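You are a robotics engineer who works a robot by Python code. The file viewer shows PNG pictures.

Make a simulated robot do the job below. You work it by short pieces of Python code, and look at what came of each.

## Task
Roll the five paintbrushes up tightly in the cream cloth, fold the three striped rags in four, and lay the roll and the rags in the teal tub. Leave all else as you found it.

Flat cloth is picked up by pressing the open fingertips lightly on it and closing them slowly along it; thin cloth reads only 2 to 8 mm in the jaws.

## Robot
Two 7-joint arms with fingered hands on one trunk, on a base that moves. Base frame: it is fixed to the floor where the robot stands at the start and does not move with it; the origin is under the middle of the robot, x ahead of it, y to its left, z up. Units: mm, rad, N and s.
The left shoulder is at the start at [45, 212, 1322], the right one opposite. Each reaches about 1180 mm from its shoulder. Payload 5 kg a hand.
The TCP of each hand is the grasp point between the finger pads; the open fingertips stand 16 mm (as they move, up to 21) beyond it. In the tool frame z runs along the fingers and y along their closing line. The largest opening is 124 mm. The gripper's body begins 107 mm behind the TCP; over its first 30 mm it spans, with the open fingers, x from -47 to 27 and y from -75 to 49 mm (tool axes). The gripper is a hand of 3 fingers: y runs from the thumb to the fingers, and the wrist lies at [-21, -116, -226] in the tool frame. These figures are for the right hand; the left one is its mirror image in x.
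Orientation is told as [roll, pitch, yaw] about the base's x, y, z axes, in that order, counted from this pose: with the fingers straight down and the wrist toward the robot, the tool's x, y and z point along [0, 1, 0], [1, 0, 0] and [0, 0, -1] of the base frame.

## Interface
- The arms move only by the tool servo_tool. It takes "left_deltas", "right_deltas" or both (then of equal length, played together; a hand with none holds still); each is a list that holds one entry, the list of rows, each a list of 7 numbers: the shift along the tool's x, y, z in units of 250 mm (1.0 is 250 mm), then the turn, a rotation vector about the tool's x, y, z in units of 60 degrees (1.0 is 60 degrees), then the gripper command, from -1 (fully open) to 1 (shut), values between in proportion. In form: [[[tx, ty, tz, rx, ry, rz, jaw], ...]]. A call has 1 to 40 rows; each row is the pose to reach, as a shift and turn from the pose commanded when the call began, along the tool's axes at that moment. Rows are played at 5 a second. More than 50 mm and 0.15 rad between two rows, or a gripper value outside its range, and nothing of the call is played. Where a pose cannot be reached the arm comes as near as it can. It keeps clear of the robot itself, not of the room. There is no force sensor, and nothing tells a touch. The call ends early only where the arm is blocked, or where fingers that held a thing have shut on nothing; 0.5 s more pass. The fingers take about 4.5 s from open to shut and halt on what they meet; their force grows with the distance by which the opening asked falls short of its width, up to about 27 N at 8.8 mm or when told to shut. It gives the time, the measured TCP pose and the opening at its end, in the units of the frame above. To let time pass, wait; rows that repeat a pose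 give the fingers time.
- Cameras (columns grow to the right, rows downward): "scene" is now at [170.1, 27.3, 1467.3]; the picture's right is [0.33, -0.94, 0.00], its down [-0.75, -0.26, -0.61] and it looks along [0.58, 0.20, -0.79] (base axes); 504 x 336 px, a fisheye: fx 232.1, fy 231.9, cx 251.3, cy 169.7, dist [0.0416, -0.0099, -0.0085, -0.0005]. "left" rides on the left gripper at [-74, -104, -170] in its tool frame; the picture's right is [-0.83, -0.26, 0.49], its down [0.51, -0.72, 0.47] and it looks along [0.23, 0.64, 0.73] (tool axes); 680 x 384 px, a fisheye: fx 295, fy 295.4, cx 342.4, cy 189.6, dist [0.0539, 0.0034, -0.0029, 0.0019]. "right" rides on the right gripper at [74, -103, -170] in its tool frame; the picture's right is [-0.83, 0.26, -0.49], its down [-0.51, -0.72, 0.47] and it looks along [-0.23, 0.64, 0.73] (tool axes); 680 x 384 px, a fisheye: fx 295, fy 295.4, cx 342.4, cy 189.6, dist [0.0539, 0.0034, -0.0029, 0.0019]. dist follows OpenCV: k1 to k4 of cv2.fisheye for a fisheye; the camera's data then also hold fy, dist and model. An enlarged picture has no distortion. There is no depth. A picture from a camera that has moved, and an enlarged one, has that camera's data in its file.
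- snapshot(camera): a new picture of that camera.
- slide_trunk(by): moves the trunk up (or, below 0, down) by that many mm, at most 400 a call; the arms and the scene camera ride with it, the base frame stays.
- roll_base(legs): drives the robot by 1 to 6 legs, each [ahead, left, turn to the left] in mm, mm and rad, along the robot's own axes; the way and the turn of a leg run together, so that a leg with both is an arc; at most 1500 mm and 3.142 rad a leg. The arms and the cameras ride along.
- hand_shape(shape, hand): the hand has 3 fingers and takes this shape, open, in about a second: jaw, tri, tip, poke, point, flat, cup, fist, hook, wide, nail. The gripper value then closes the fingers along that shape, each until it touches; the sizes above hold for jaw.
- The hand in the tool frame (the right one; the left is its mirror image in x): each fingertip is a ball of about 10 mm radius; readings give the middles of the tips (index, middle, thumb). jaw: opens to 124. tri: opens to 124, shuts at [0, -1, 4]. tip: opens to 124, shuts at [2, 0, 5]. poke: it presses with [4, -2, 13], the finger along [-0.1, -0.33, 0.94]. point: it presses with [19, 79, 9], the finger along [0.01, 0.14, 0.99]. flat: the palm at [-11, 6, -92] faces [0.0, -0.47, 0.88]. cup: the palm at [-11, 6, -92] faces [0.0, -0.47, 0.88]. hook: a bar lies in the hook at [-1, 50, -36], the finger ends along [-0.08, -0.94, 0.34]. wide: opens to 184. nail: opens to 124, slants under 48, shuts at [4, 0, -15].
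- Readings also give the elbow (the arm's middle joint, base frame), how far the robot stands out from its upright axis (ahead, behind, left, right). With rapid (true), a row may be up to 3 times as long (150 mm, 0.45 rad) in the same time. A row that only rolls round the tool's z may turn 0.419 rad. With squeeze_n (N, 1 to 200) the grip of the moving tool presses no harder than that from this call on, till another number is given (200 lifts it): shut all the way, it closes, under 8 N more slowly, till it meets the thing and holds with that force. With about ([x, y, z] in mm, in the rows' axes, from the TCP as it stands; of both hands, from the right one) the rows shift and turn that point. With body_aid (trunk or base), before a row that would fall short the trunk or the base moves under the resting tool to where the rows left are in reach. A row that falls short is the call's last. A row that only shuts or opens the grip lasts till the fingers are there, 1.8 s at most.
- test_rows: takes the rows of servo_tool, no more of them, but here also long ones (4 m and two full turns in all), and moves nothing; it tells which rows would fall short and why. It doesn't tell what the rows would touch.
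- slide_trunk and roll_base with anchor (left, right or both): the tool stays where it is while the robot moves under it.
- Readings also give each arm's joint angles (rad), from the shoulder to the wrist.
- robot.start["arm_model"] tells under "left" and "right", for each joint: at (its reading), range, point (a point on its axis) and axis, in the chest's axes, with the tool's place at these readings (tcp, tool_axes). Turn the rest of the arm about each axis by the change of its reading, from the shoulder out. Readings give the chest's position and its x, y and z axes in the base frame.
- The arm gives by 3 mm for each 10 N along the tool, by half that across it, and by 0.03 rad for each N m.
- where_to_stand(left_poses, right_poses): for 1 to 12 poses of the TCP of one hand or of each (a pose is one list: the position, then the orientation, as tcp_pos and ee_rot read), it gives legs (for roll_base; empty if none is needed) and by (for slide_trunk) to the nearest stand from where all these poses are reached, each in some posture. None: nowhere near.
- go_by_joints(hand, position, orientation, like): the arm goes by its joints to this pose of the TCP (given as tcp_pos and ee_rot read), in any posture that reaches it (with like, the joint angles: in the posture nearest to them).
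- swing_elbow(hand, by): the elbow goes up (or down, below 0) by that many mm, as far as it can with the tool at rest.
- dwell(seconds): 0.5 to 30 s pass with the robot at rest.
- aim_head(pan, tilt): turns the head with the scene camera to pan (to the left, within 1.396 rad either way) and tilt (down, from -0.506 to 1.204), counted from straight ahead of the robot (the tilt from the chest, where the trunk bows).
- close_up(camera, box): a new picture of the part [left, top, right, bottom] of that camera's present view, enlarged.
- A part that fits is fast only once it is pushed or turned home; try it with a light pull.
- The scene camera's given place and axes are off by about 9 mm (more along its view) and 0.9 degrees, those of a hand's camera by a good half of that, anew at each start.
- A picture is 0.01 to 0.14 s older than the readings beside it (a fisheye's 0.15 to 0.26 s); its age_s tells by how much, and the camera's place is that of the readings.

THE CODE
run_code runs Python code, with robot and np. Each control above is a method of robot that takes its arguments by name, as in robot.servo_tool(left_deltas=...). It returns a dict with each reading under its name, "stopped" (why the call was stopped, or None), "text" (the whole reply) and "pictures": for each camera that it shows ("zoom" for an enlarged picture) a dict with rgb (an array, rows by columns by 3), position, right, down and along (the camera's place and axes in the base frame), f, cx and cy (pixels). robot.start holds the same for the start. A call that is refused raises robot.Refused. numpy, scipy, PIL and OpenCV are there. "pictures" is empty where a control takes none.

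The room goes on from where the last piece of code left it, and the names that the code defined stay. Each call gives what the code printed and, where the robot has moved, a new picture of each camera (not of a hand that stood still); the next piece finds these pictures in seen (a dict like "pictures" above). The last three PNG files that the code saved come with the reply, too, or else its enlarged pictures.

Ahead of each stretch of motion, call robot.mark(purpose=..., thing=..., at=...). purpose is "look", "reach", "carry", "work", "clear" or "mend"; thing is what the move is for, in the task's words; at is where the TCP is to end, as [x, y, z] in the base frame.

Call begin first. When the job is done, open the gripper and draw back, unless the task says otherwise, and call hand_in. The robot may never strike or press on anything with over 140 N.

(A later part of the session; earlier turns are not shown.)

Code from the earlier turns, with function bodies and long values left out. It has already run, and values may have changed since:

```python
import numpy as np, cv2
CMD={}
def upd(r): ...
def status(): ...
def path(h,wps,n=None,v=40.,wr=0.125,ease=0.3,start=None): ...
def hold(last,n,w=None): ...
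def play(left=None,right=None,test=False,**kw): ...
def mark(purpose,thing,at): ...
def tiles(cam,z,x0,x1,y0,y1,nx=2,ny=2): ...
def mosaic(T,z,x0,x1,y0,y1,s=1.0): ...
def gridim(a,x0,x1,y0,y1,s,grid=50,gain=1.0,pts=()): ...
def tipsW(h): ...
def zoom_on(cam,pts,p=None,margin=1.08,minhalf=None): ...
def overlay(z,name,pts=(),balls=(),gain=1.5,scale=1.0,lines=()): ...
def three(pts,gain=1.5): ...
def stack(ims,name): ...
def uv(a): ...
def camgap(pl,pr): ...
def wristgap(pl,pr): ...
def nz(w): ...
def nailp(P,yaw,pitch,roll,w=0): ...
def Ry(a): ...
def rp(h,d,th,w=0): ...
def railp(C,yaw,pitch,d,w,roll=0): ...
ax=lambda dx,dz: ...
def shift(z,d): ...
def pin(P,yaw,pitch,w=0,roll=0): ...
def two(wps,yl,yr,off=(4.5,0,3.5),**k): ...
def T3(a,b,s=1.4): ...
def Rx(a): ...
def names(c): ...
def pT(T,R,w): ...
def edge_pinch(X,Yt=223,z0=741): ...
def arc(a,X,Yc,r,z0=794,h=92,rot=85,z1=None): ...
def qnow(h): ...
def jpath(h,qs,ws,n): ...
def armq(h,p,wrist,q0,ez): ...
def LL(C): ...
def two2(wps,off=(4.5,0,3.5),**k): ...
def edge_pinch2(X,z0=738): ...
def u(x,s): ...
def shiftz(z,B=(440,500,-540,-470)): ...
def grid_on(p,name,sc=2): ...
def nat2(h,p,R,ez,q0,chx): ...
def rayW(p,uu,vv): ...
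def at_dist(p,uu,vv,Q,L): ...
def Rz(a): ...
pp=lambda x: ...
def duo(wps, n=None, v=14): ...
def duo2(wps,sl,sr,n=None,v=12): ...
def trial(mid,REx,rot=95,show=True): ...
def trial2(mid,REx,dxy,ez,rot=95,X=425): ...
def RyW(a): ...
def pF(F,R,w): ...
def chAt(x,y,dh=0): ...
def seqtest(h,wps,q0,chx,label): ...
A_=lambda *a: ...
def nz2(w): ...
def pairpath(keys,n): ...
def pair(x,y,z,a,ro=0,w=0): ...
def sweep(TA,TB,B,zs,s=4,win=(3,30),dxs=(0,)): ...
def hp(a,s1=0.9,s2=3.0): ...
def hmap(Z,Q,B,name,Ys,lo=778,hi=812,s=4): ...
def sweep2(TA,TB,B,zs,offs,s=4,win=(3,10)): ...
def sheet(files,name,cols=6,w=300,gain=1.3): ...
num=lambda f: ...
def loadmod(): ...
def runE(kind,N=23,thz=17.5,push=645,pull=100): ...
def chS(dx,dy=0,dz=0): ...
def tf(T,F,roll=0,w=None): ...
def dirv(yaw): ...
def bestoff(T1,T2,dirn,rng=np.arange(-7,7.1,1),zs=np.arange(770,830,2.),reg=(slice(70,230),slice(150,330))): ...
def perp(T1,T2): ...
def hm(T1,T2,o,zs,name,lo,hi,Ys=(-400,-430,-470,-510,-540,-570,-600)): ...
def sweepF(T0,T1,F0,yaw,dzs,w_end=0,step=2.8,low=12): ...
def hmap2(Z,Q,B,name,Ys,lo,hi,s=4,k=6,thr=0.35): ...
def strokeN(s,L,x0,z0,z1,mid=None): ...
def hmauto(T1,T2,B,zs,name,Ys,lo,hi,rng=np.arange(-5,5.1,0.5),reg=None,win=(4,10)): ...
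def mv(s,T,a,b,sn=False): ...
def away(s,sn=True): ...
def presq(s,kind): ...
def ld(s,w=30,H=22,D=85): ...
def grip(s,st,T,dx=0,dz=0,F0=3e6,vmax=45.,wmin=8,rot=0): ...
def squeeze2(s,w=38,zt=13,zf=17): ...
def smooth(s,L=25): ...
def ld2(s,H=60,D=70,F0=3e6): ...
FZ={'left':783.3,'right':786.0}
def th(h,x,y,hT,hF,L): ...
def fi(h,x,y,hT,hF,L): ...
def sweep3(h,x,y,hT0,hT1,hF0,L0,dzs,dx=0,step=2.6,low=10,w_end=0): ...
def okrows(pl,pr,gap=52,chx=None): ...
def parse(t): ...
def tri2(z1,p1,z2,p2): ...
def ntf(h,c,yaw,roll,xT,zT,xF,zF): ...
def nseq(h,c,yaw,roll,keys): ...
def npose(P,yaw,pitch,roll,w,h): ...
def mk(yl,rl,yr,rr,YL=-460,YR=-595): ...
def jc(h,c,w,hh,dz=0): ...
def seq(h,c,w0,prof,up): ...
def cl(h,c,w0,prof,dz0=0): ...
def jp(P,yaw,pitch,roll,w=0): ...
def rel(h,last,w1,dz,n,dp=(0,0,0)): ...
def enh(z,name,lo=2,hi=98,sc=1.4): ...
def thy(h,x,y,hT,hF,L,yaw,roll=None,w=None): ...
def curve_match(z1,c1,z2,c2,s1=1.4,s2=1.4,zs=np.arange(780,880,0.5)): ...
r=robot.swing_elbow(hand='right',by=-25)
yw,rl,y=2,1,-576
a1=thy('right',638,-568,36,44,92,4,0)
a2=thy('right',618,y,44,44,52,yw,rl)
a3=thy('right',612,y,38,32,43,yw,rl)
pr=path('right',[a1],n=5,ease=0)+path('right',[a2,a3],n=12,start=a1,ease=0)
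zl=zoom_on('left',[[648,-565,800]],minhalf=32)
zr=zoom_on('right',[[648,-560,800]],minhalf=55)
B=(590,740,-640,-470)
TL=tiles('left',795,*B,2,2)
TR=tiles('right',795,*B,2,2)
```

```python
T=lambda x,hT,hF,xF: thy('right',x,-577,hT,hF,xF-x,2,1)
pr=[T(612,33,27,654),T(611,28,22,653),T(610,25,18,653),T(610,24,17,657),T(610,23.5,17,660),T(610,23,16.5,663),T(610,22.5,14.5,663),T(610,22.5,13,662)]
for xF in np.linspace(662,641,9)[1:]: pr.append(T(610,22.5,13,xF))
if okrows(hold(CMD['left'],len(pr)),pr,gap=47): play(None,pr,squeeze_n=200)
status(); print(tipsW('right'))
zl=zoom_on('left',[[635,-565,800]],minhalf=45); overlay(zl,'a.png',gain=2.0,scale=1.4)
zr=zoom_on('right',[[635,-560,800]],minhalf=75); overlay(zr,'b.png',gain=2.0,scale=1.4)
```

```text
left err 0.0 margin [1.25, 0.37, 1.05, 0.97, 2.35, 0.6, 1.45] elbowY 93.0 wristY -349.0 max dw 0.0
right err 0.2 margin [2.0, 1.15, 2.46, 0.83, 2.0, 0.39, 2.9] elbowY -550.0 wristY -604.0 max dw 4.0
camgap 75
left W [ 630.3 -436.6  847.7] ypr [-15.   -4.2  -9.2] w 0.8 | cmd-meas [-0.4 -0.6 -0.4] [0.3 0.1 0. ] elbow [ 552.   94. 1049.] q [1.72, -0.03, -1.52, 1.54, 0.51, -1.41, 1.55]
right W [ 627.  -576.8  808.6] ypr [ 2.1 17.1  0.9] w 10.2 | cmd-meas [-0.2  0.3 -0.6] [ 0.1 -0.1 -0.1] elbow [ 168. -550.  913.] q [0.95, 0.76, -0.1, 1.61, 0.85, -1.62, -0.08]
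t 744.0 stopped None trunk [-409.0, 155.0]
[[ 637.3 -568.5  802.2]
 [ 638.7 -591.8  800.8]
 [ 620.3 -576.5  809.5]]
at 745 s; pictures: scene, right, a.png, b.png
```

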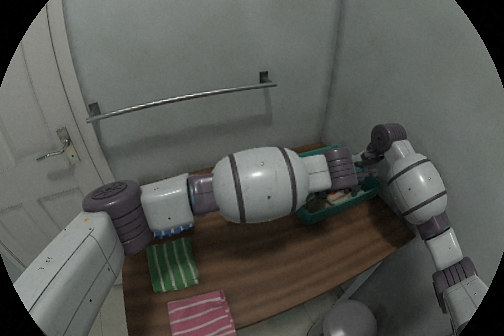

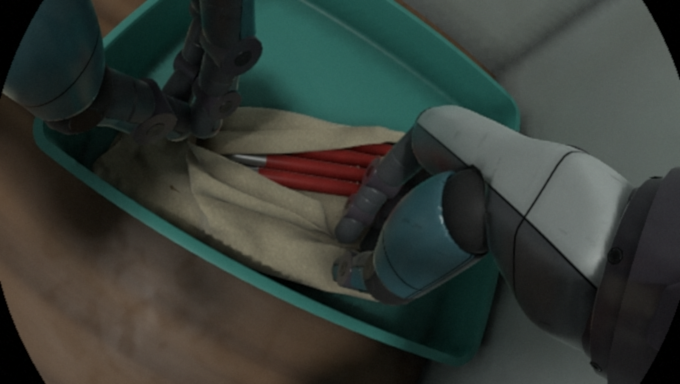

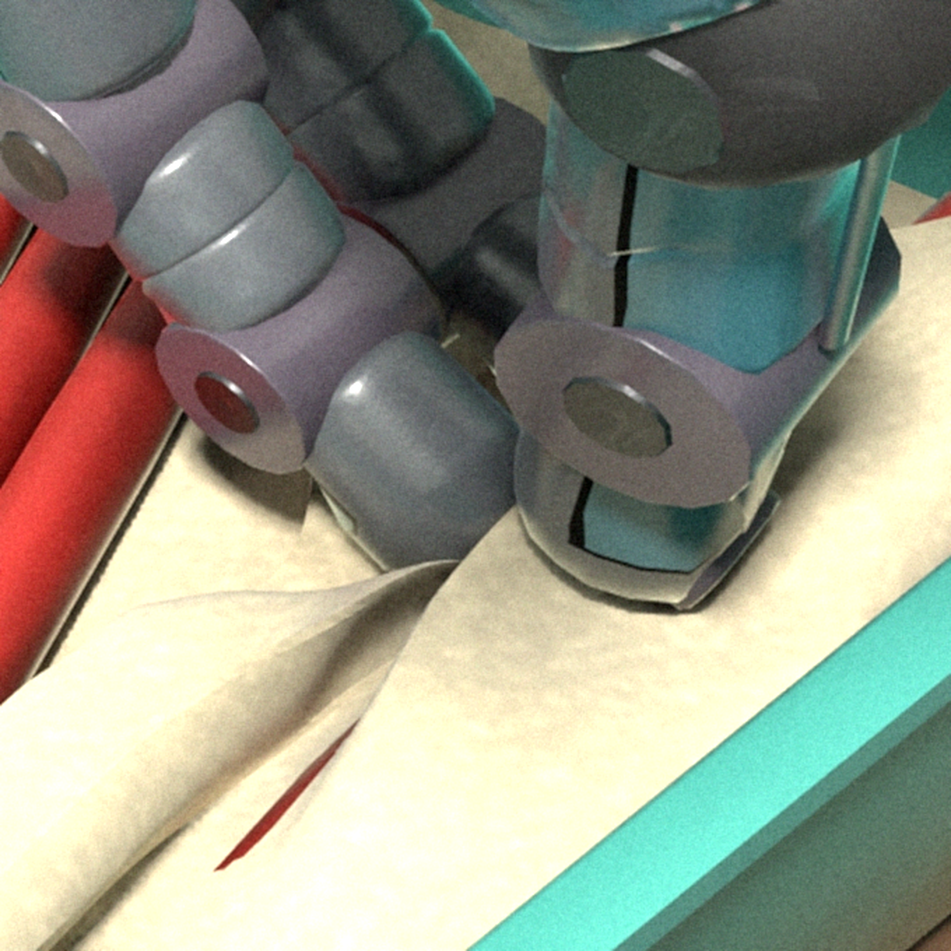

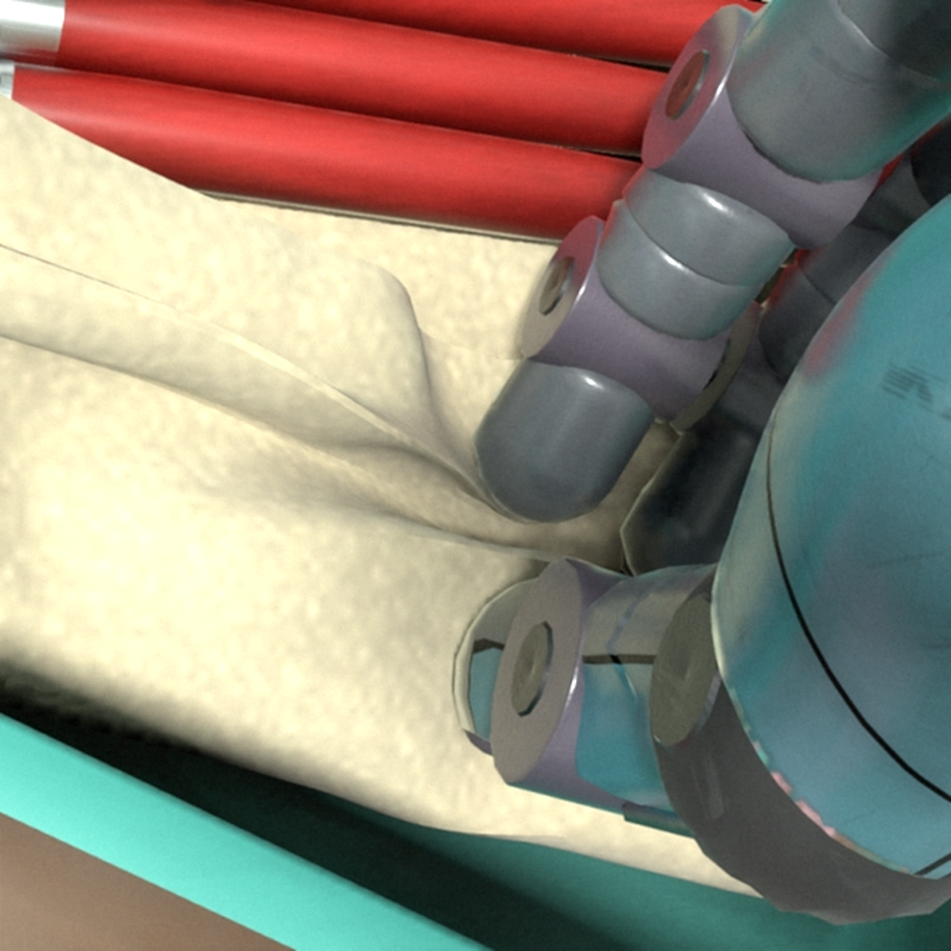

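```python
pr=[T(613,22,13,644),T(617,21,13,646),T(621,19,13,648),T(624,16.5,13,648),T(626,14.5,13.3,647)]
e=jp([637,-576.6,FZ['right']+14],2,2,1,0); pr+=[e]*5
if okrows(hold(CMD['left'],len(pr)),pr,gap=47): play(None,pr,squeeze_n=200)
status(); print(tipsW('right'))
pr=path('right',[jp([632,-576,FZ['right']+30],2,0,1,0)],n=5)
if okrows(hold(CMD['left'],len(pr)),pr,gap=47): play(None,pr,squeeze_n=200)
status()
zl=zoom_on('left',[[635,-565,800]],minhalf=60); overlay(zl,'a.png',gain=2.0,scale=1.4)
zr=zoom_on('right',[[635,-540,800]],minhalf=100); overlay(zr,'b.png',gain=2.0,scale=1.4)
zs=zoom_on('scene',[[630,-570,810]],minhalf=22); overlay(zs,'c.png',gain=1.6,scale=1.8)
```

```text
left err 0.0 margin [1.25, 0.37, 1.05, 0.98, 2.35, 0.6, 1.45] elbowY 93.0 wristY -349.0 max dw 0.0
right err 0.1 margin [1.93, 1.14, 2.47, 0.8, 2.0, 0.41, 2.88] elbowY -550.0 wristY -606.0 max dw 3.4
camgap 77
left W [ 629.8 -436.3  848.1] ypr [-15.   -4.2  -9.2] w 0.8 | cmd-meas [ 0.1 -1.  -0.8] [0.3 0.1 0. ] elbow [ 552.   94. 1048.] q [1.72, -0.03, -1.52, 1.54, 0.51, -1.41, 1.55]
right W [ 636.7 -576.5  807.8] ypr [2.2 2.  0.9] w 6.5 | cmd-meas [ 0.4 -0.2 -3.4] [ 0.1 -0.  -0.2] elbow [ 121. -536.  882.] q [0.79, 0.73, 0.05, 1.71, 0.85, -1.38, -0.13]
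t 747.3 stopped None trunk [-409.0, 155.0]
[[ 646.  -568.2  802.9]
 [ 648.8 -590.7  801.6]
 [ 625.3 -576.6  804.5]]
left err 0.0 margin [1.24, 0.37, 1.05, 0.98, 2.35, 0.6, 1.45] elbowY 93.0 wristY -349.0 max dw 0.0
right err 0.0 margin [1.91, 1.13, 2.48, 0.76, 2.0, 0.63, 2.87] elbowY -537.0 wristY -606.0 max dw 0.0
camgap 66
left W [ 630.3 -436.6  847.8] ypr [-15.   -4.2  -9.2] w 0.8 | cmd-meas [-0.4 -0.6 -0.5] [0.3 0.1 0. ] elbow [ 552.   94. 1048.] q [1.72, -0.03, -1.52, 1.54, 0.51, -1.41, 1.55]
right W [ 632.8 -576.2  820.3] ypr [2.3 0.1 0.7] w 4.3 | cmd-meas [-0.8  0.2  0.1] [ 0.3 -0.1 -0.3] elbow [ 112. -538.  882.] q [0.76, 0.74, 0.07, 1.75, 0.87, -1.37, -0.12]
t 748.8 stopped None trunk [-409.0, 155.0]
at 749 s; pictures: scene, right, a.png, b.png, c.png
```

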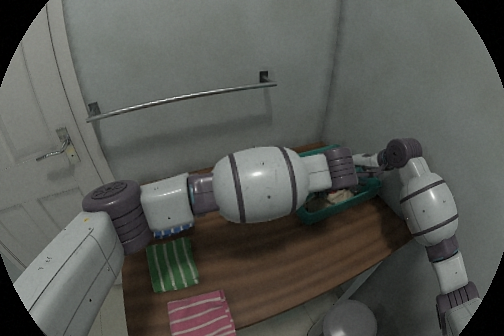

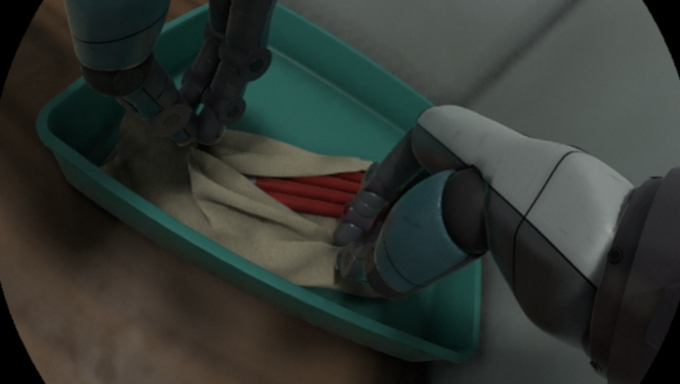

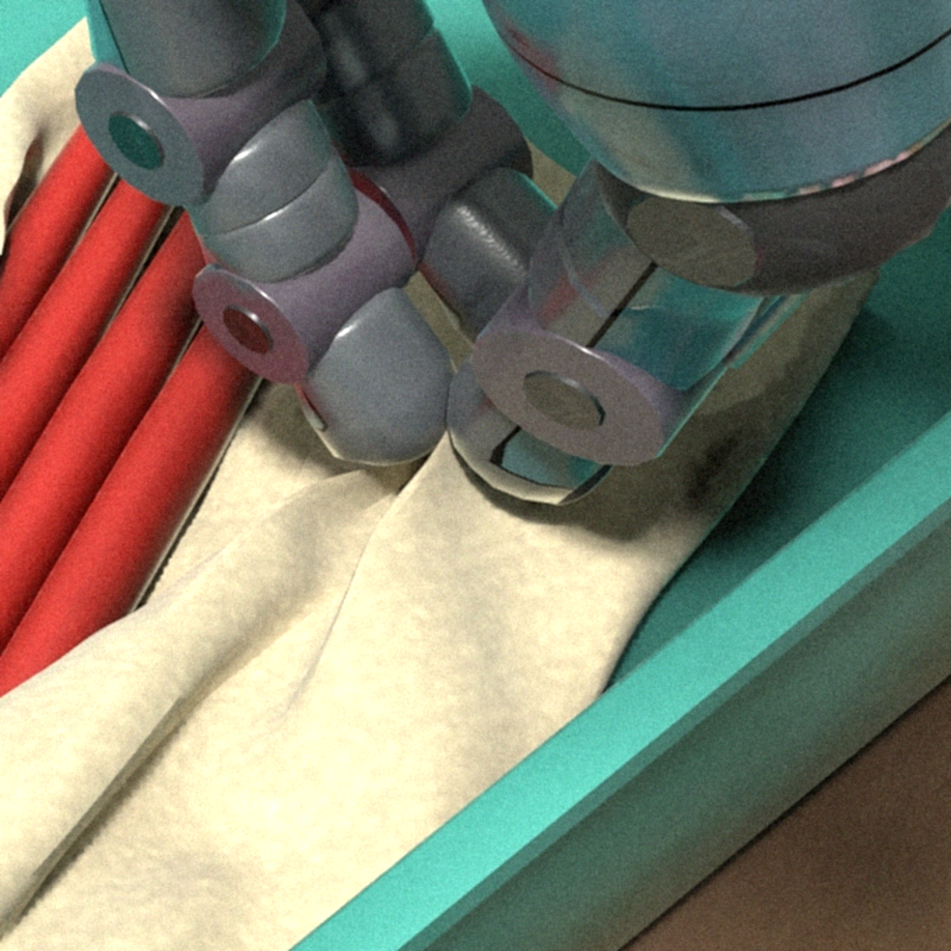

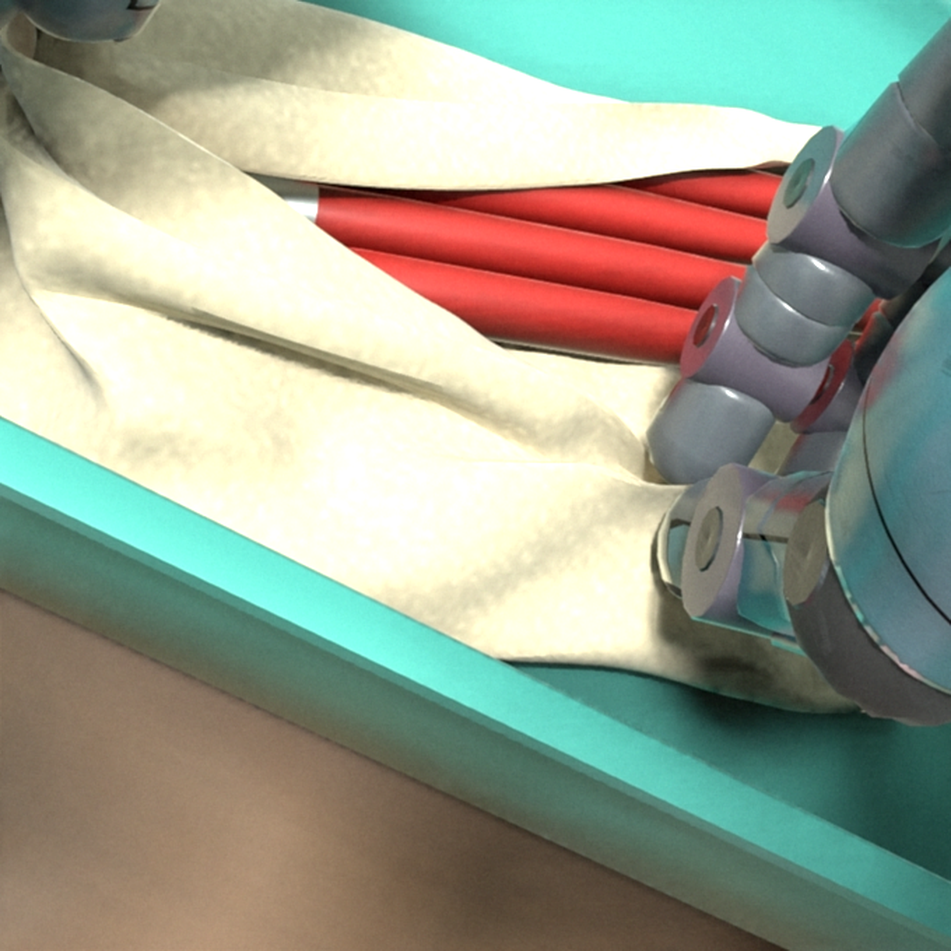

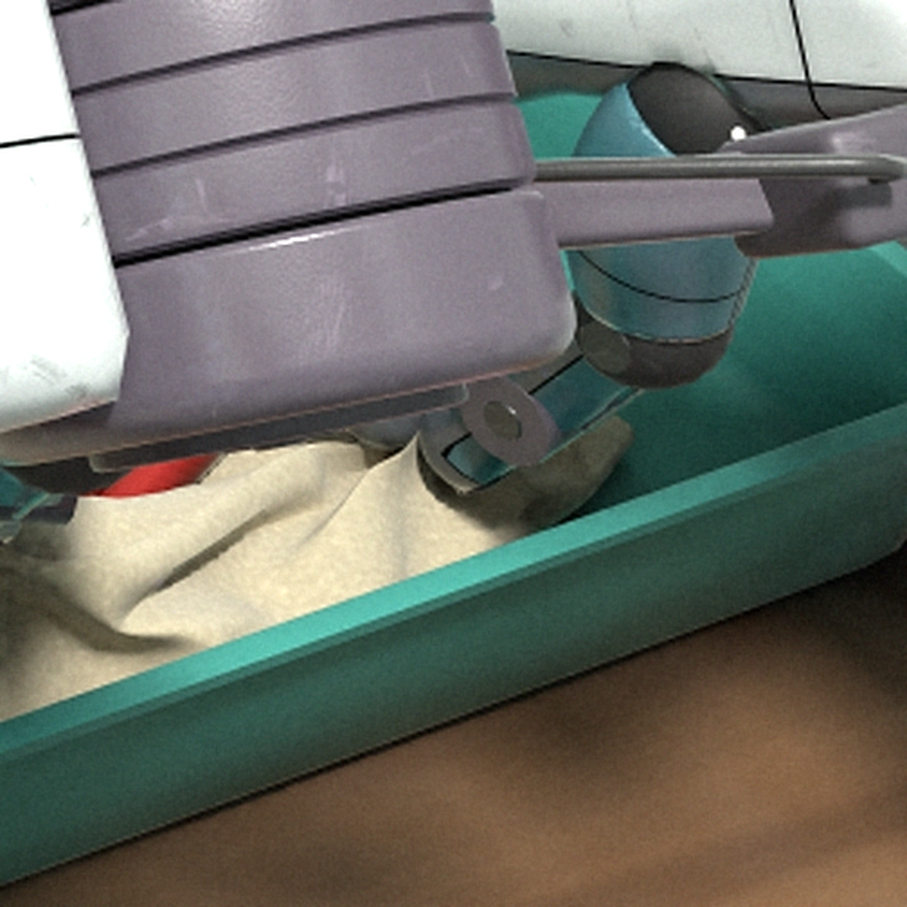

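```python
gl=jp([596,-440,868],-17,-4,-9,0); gr=jp([603,-575,852],1,0,2,0)
pl=path('left',[gl],n=10); pr=path('right',[gr],n=10)
mark('mend','cream cloth: open the loose end',gr[0])
if okrows(pl,pr,gap=47): play(pl,pr,squeeze_n=200)
status()
zl,zr,zs=three([[590,-390,790],[760,-390,820],[590,-640,790],[760,-640,820]])
```

```text
left err 0.0 margin [1.23, 0.37, 1.05, 0.9, 2.33, 0.54, 1.44] elbowY 90.0 wristY -349.0 max dw 0.0
right err 0.0 margin [1.87, 1.14, 2.42, 0.67, 1.95, 0.57, 2.88] elbowY -549.0 wristY -606.0 max dw 0.0
camgap 66
left W [ 595.5 -438.5  872.1] ypr [-17.   -3.8  -9.3] w 0.8 | cmd-meas [ 0.4 -0.7  0.2] [ 0.2 -0.3  0. ] elbow [ 554.   91. 1056.] q [1.74, -0.03, -1.51, 1.62, 0.53, -1.46, 1.56]
right W [ 603.2 -575.3  855.9] ypr [1.3 0.2 1.7] w 0.0 | cmd-meas [-0.2  0.1  0.5] [ 0.3 -0.2 -0.3] elbow [  92. -549.  891.] q [0.72, 0.78, 0.14, 1.84, 0.91, -1.43, -0.07]
t 751.9 stopped None trunk [-409.0, 155.0]
at 753 s; pictures: scene, right, left, a.png, b.png, c.png
```

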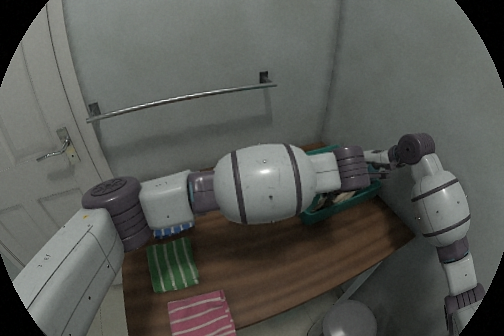

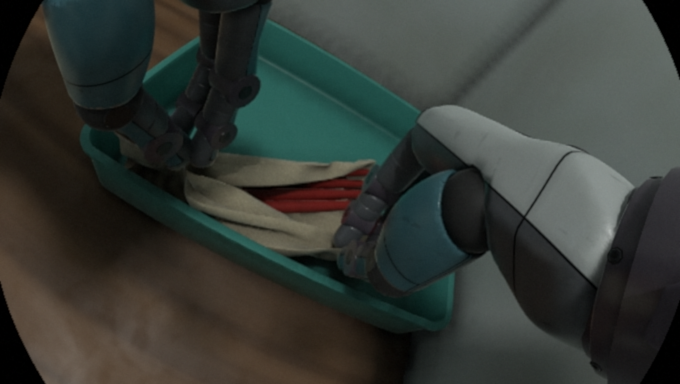

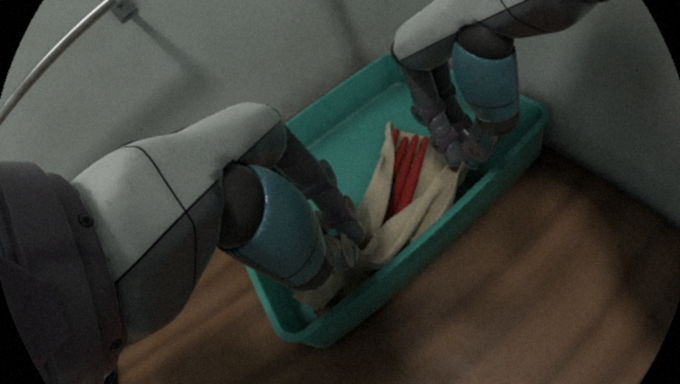

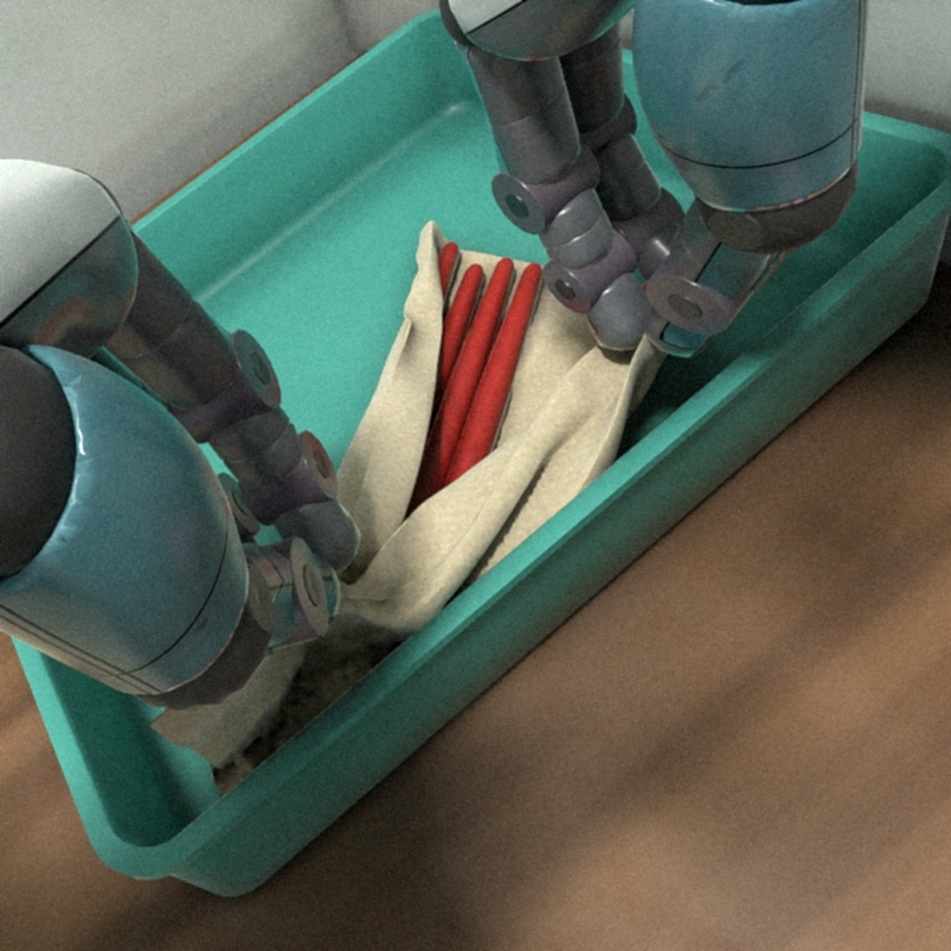

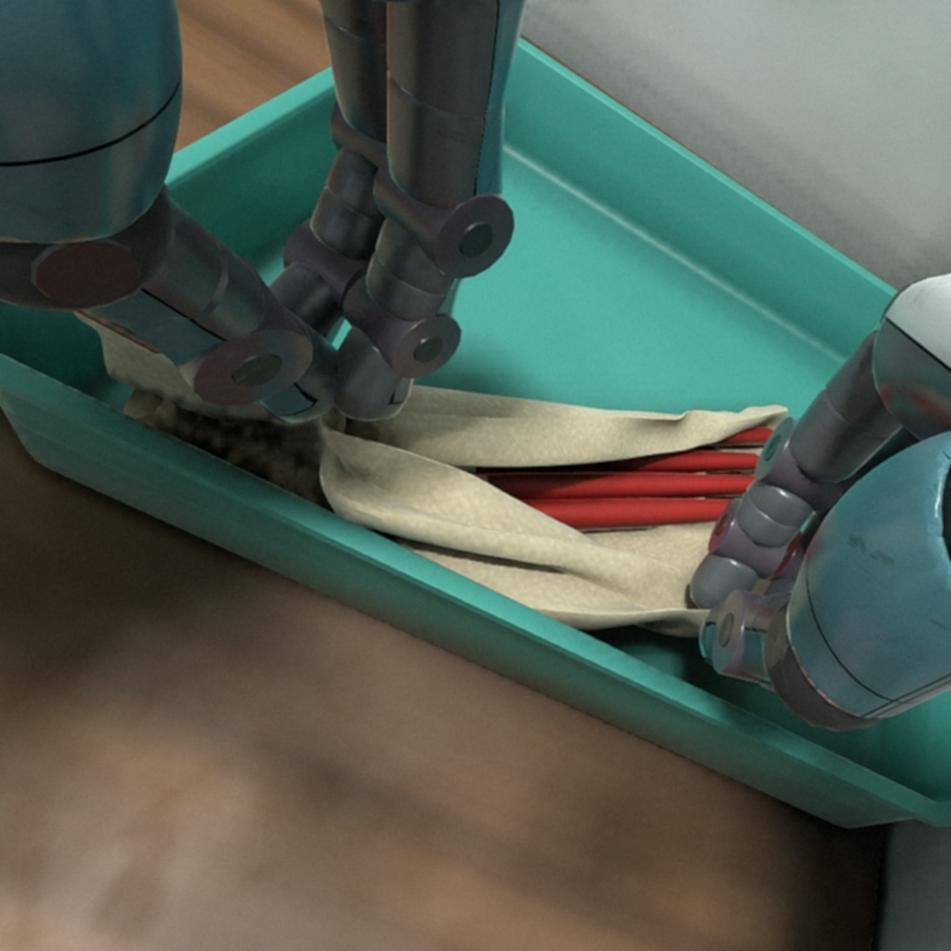

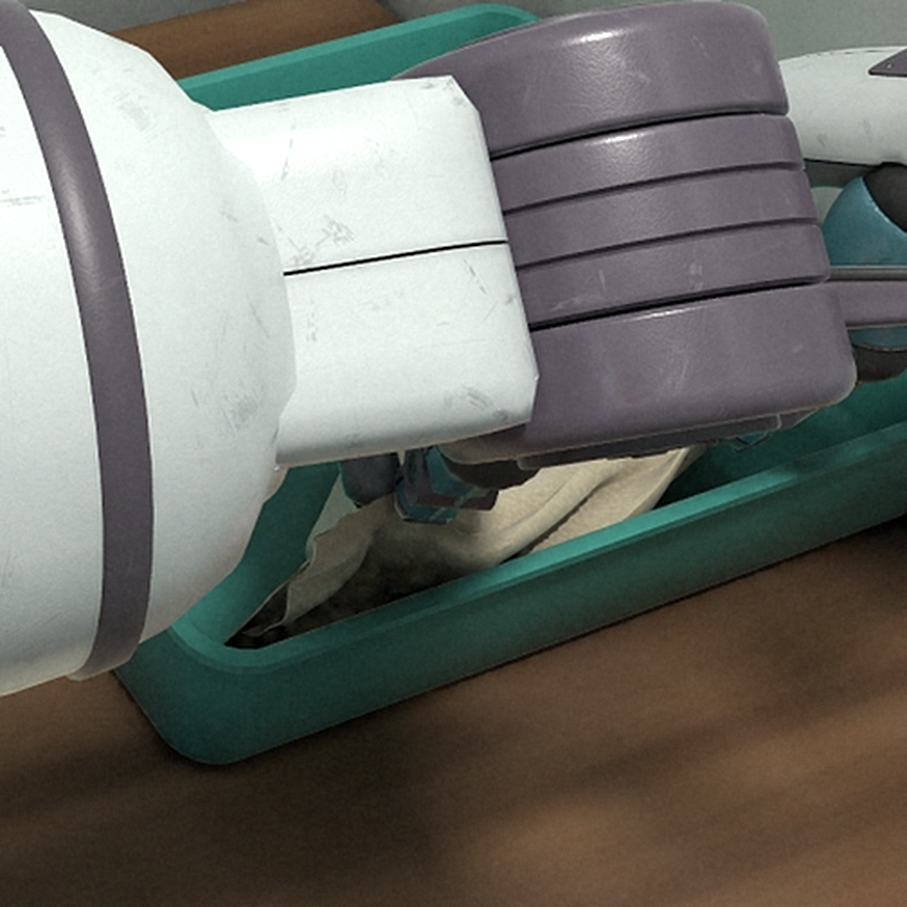

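```python
zl=zoom_on('left',[[620,-570,820]],minhalf=60); overlay(zl,'a.png',gain=2.0,scale=1.4)
zr=zoom_on('right',[[620,-530,815]],minhalf=90); overlay(zr,'b.png',gain=2.0,scale=1.4)
B=(570,770,-680,-360)
TL=tiles('left',793,*B,2,3); TR=tiles('right',793,*B,2,3)
a=gridim(mosaic(TL,793,*B,s=3),*B,3,grid=20,gain=1.8); b=gridim(mosaic(TR,793,*B,s=3),*B,3,grid=20,gain=1.8)
stack([a,b],'c.png')
```

```text
at 753 s; pictures: a.png, b.png, c.png
```

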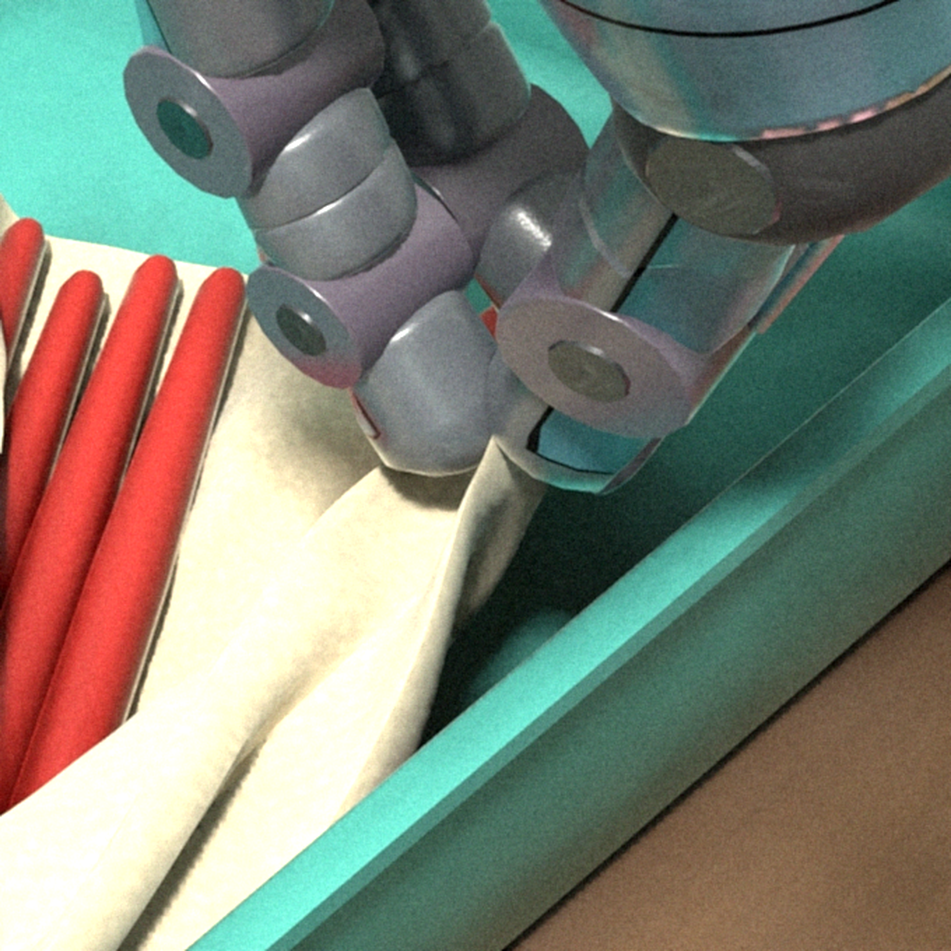

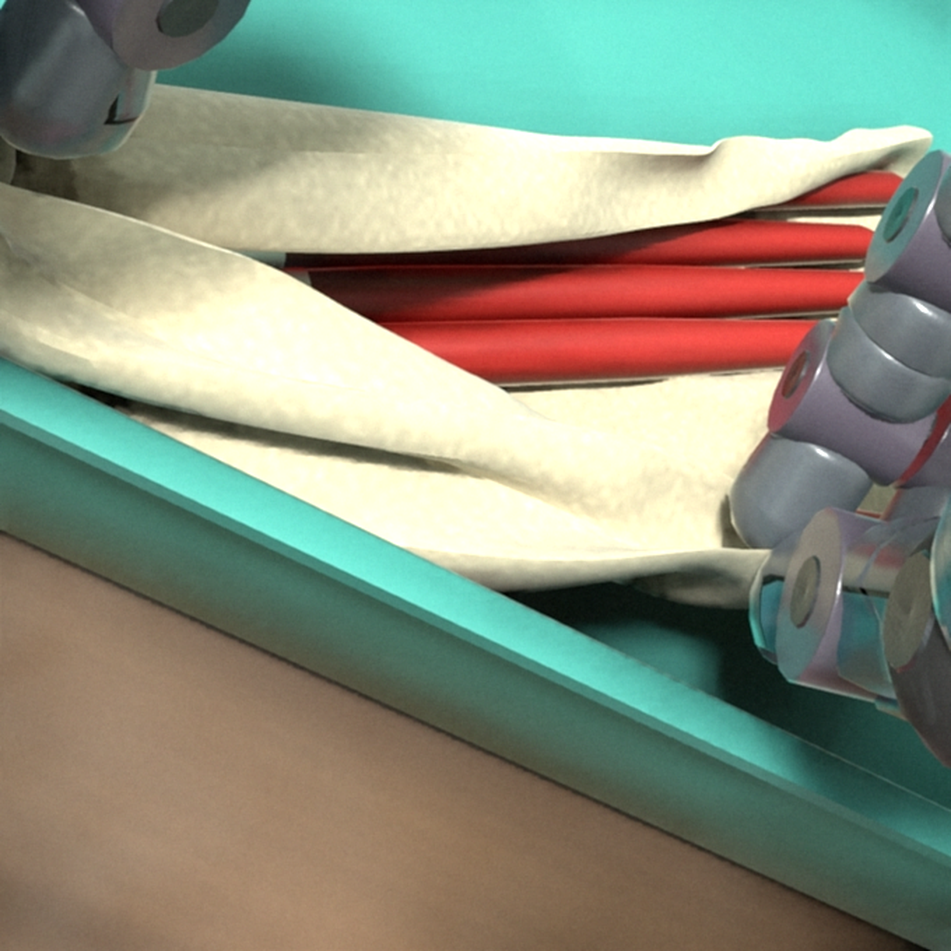

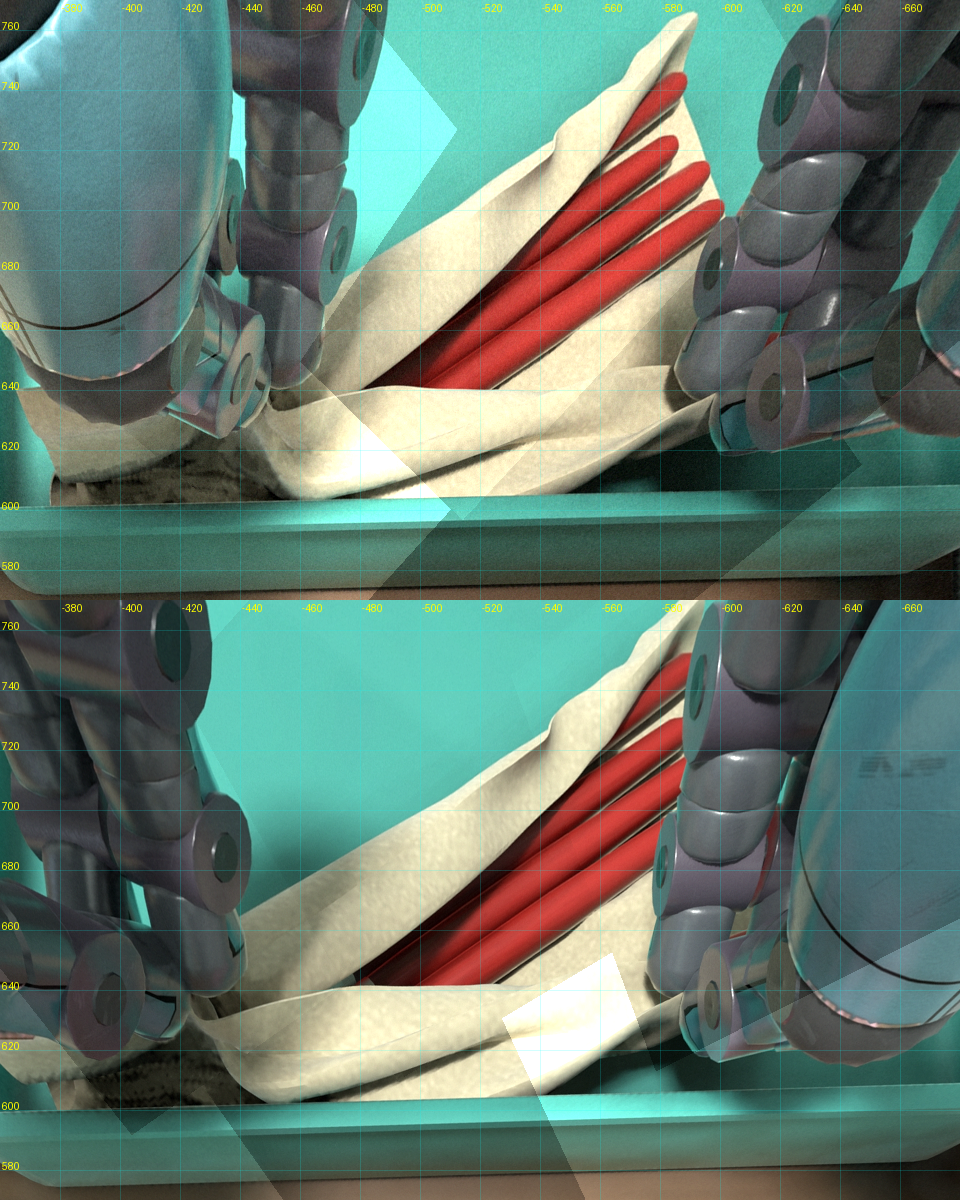

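```python
zl=zoom_on('left',[[600,-415,835]],minhalf=60); overlay(zl,'a.png',gain=3.2,scale=1.4)
zr=zoom_on('right',[[605,-425,840]],minhalf=65); overlay(zr,'b.png',gain=2.8,scale=1.4)
zs=zoom_on('scene',[[605,-410,830]],minhalf=24); overlay(zs,'c.png',gain=2.4,scale=1.8)
```

```text
at 753 s; pictures: a.png, b.png, c.png
```

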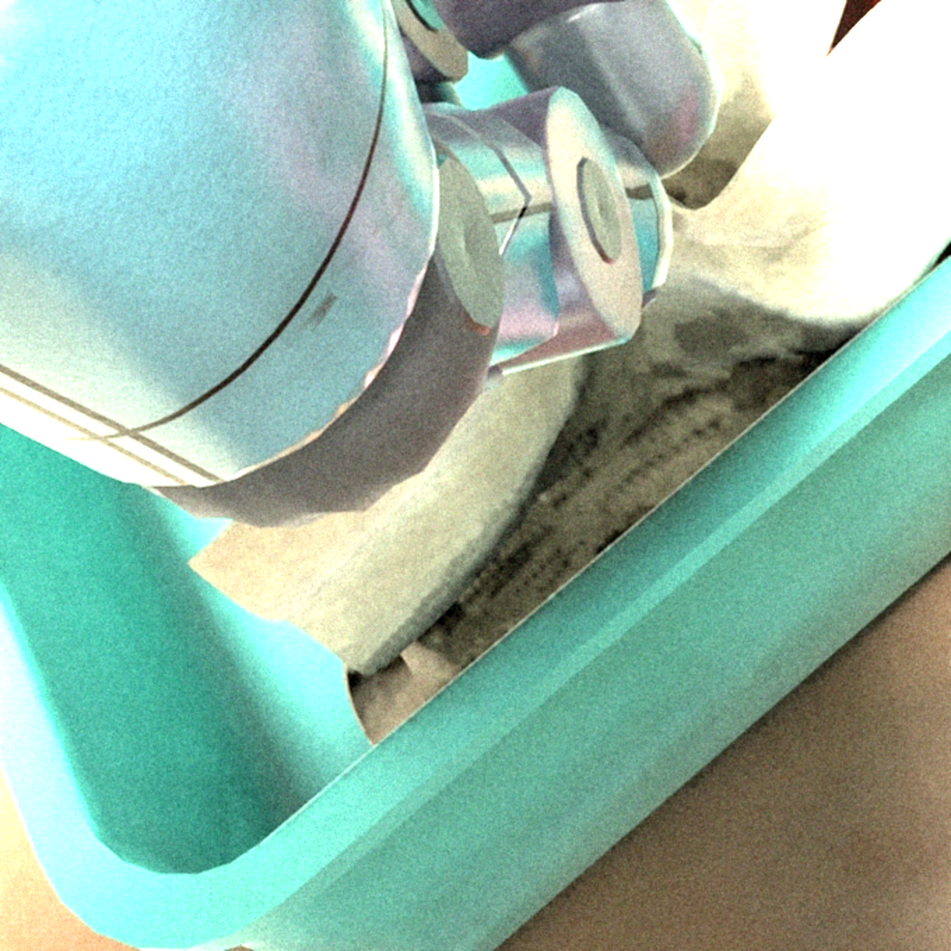

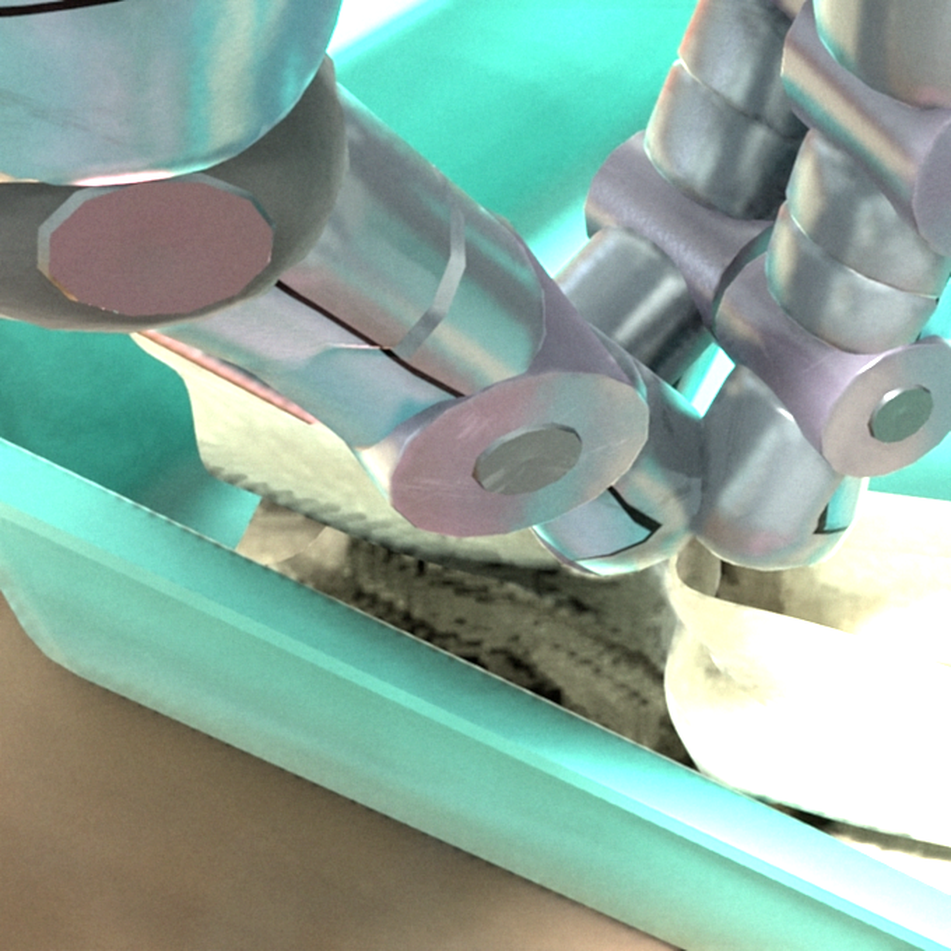

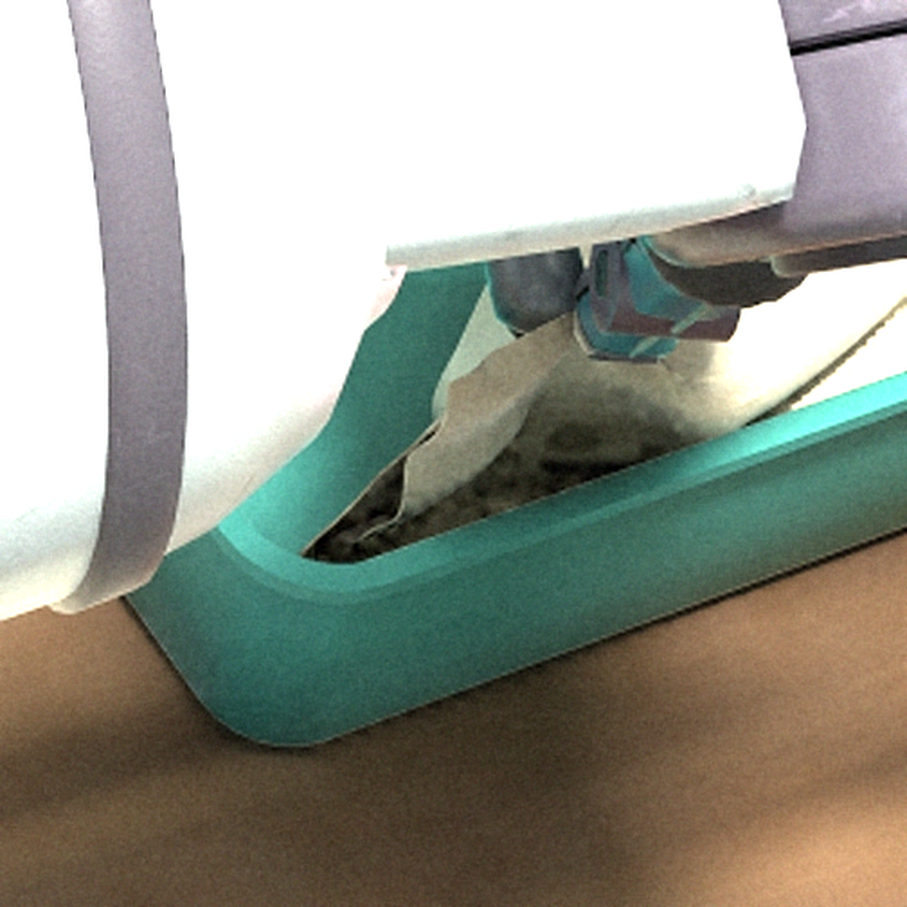

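```python
zl=zoom_on('left',[[625,-470,815]],minhalf=62); overlay(zl,'a.png',gain=1.6,scale=1.4)
zr=zoom_on('right',[[625,-470,815]],minhalf=62); overlay(zr,'b.png',gain=1.5,scale=1.4)
B=(590,730,-590,-410)
TL=tiles('left',805,*B,2,2); TR=tiles('right',805,*B,2,2)
Z,Q=hmauto(TR,TL,B,np.arange(774,860,1.0),'c.png',[-450,-465,-480,-500,-520,-545],776,850)
```

```text
offset -2.5 0.68
at 753 s; pictures: a.png, b.png, c.png
```

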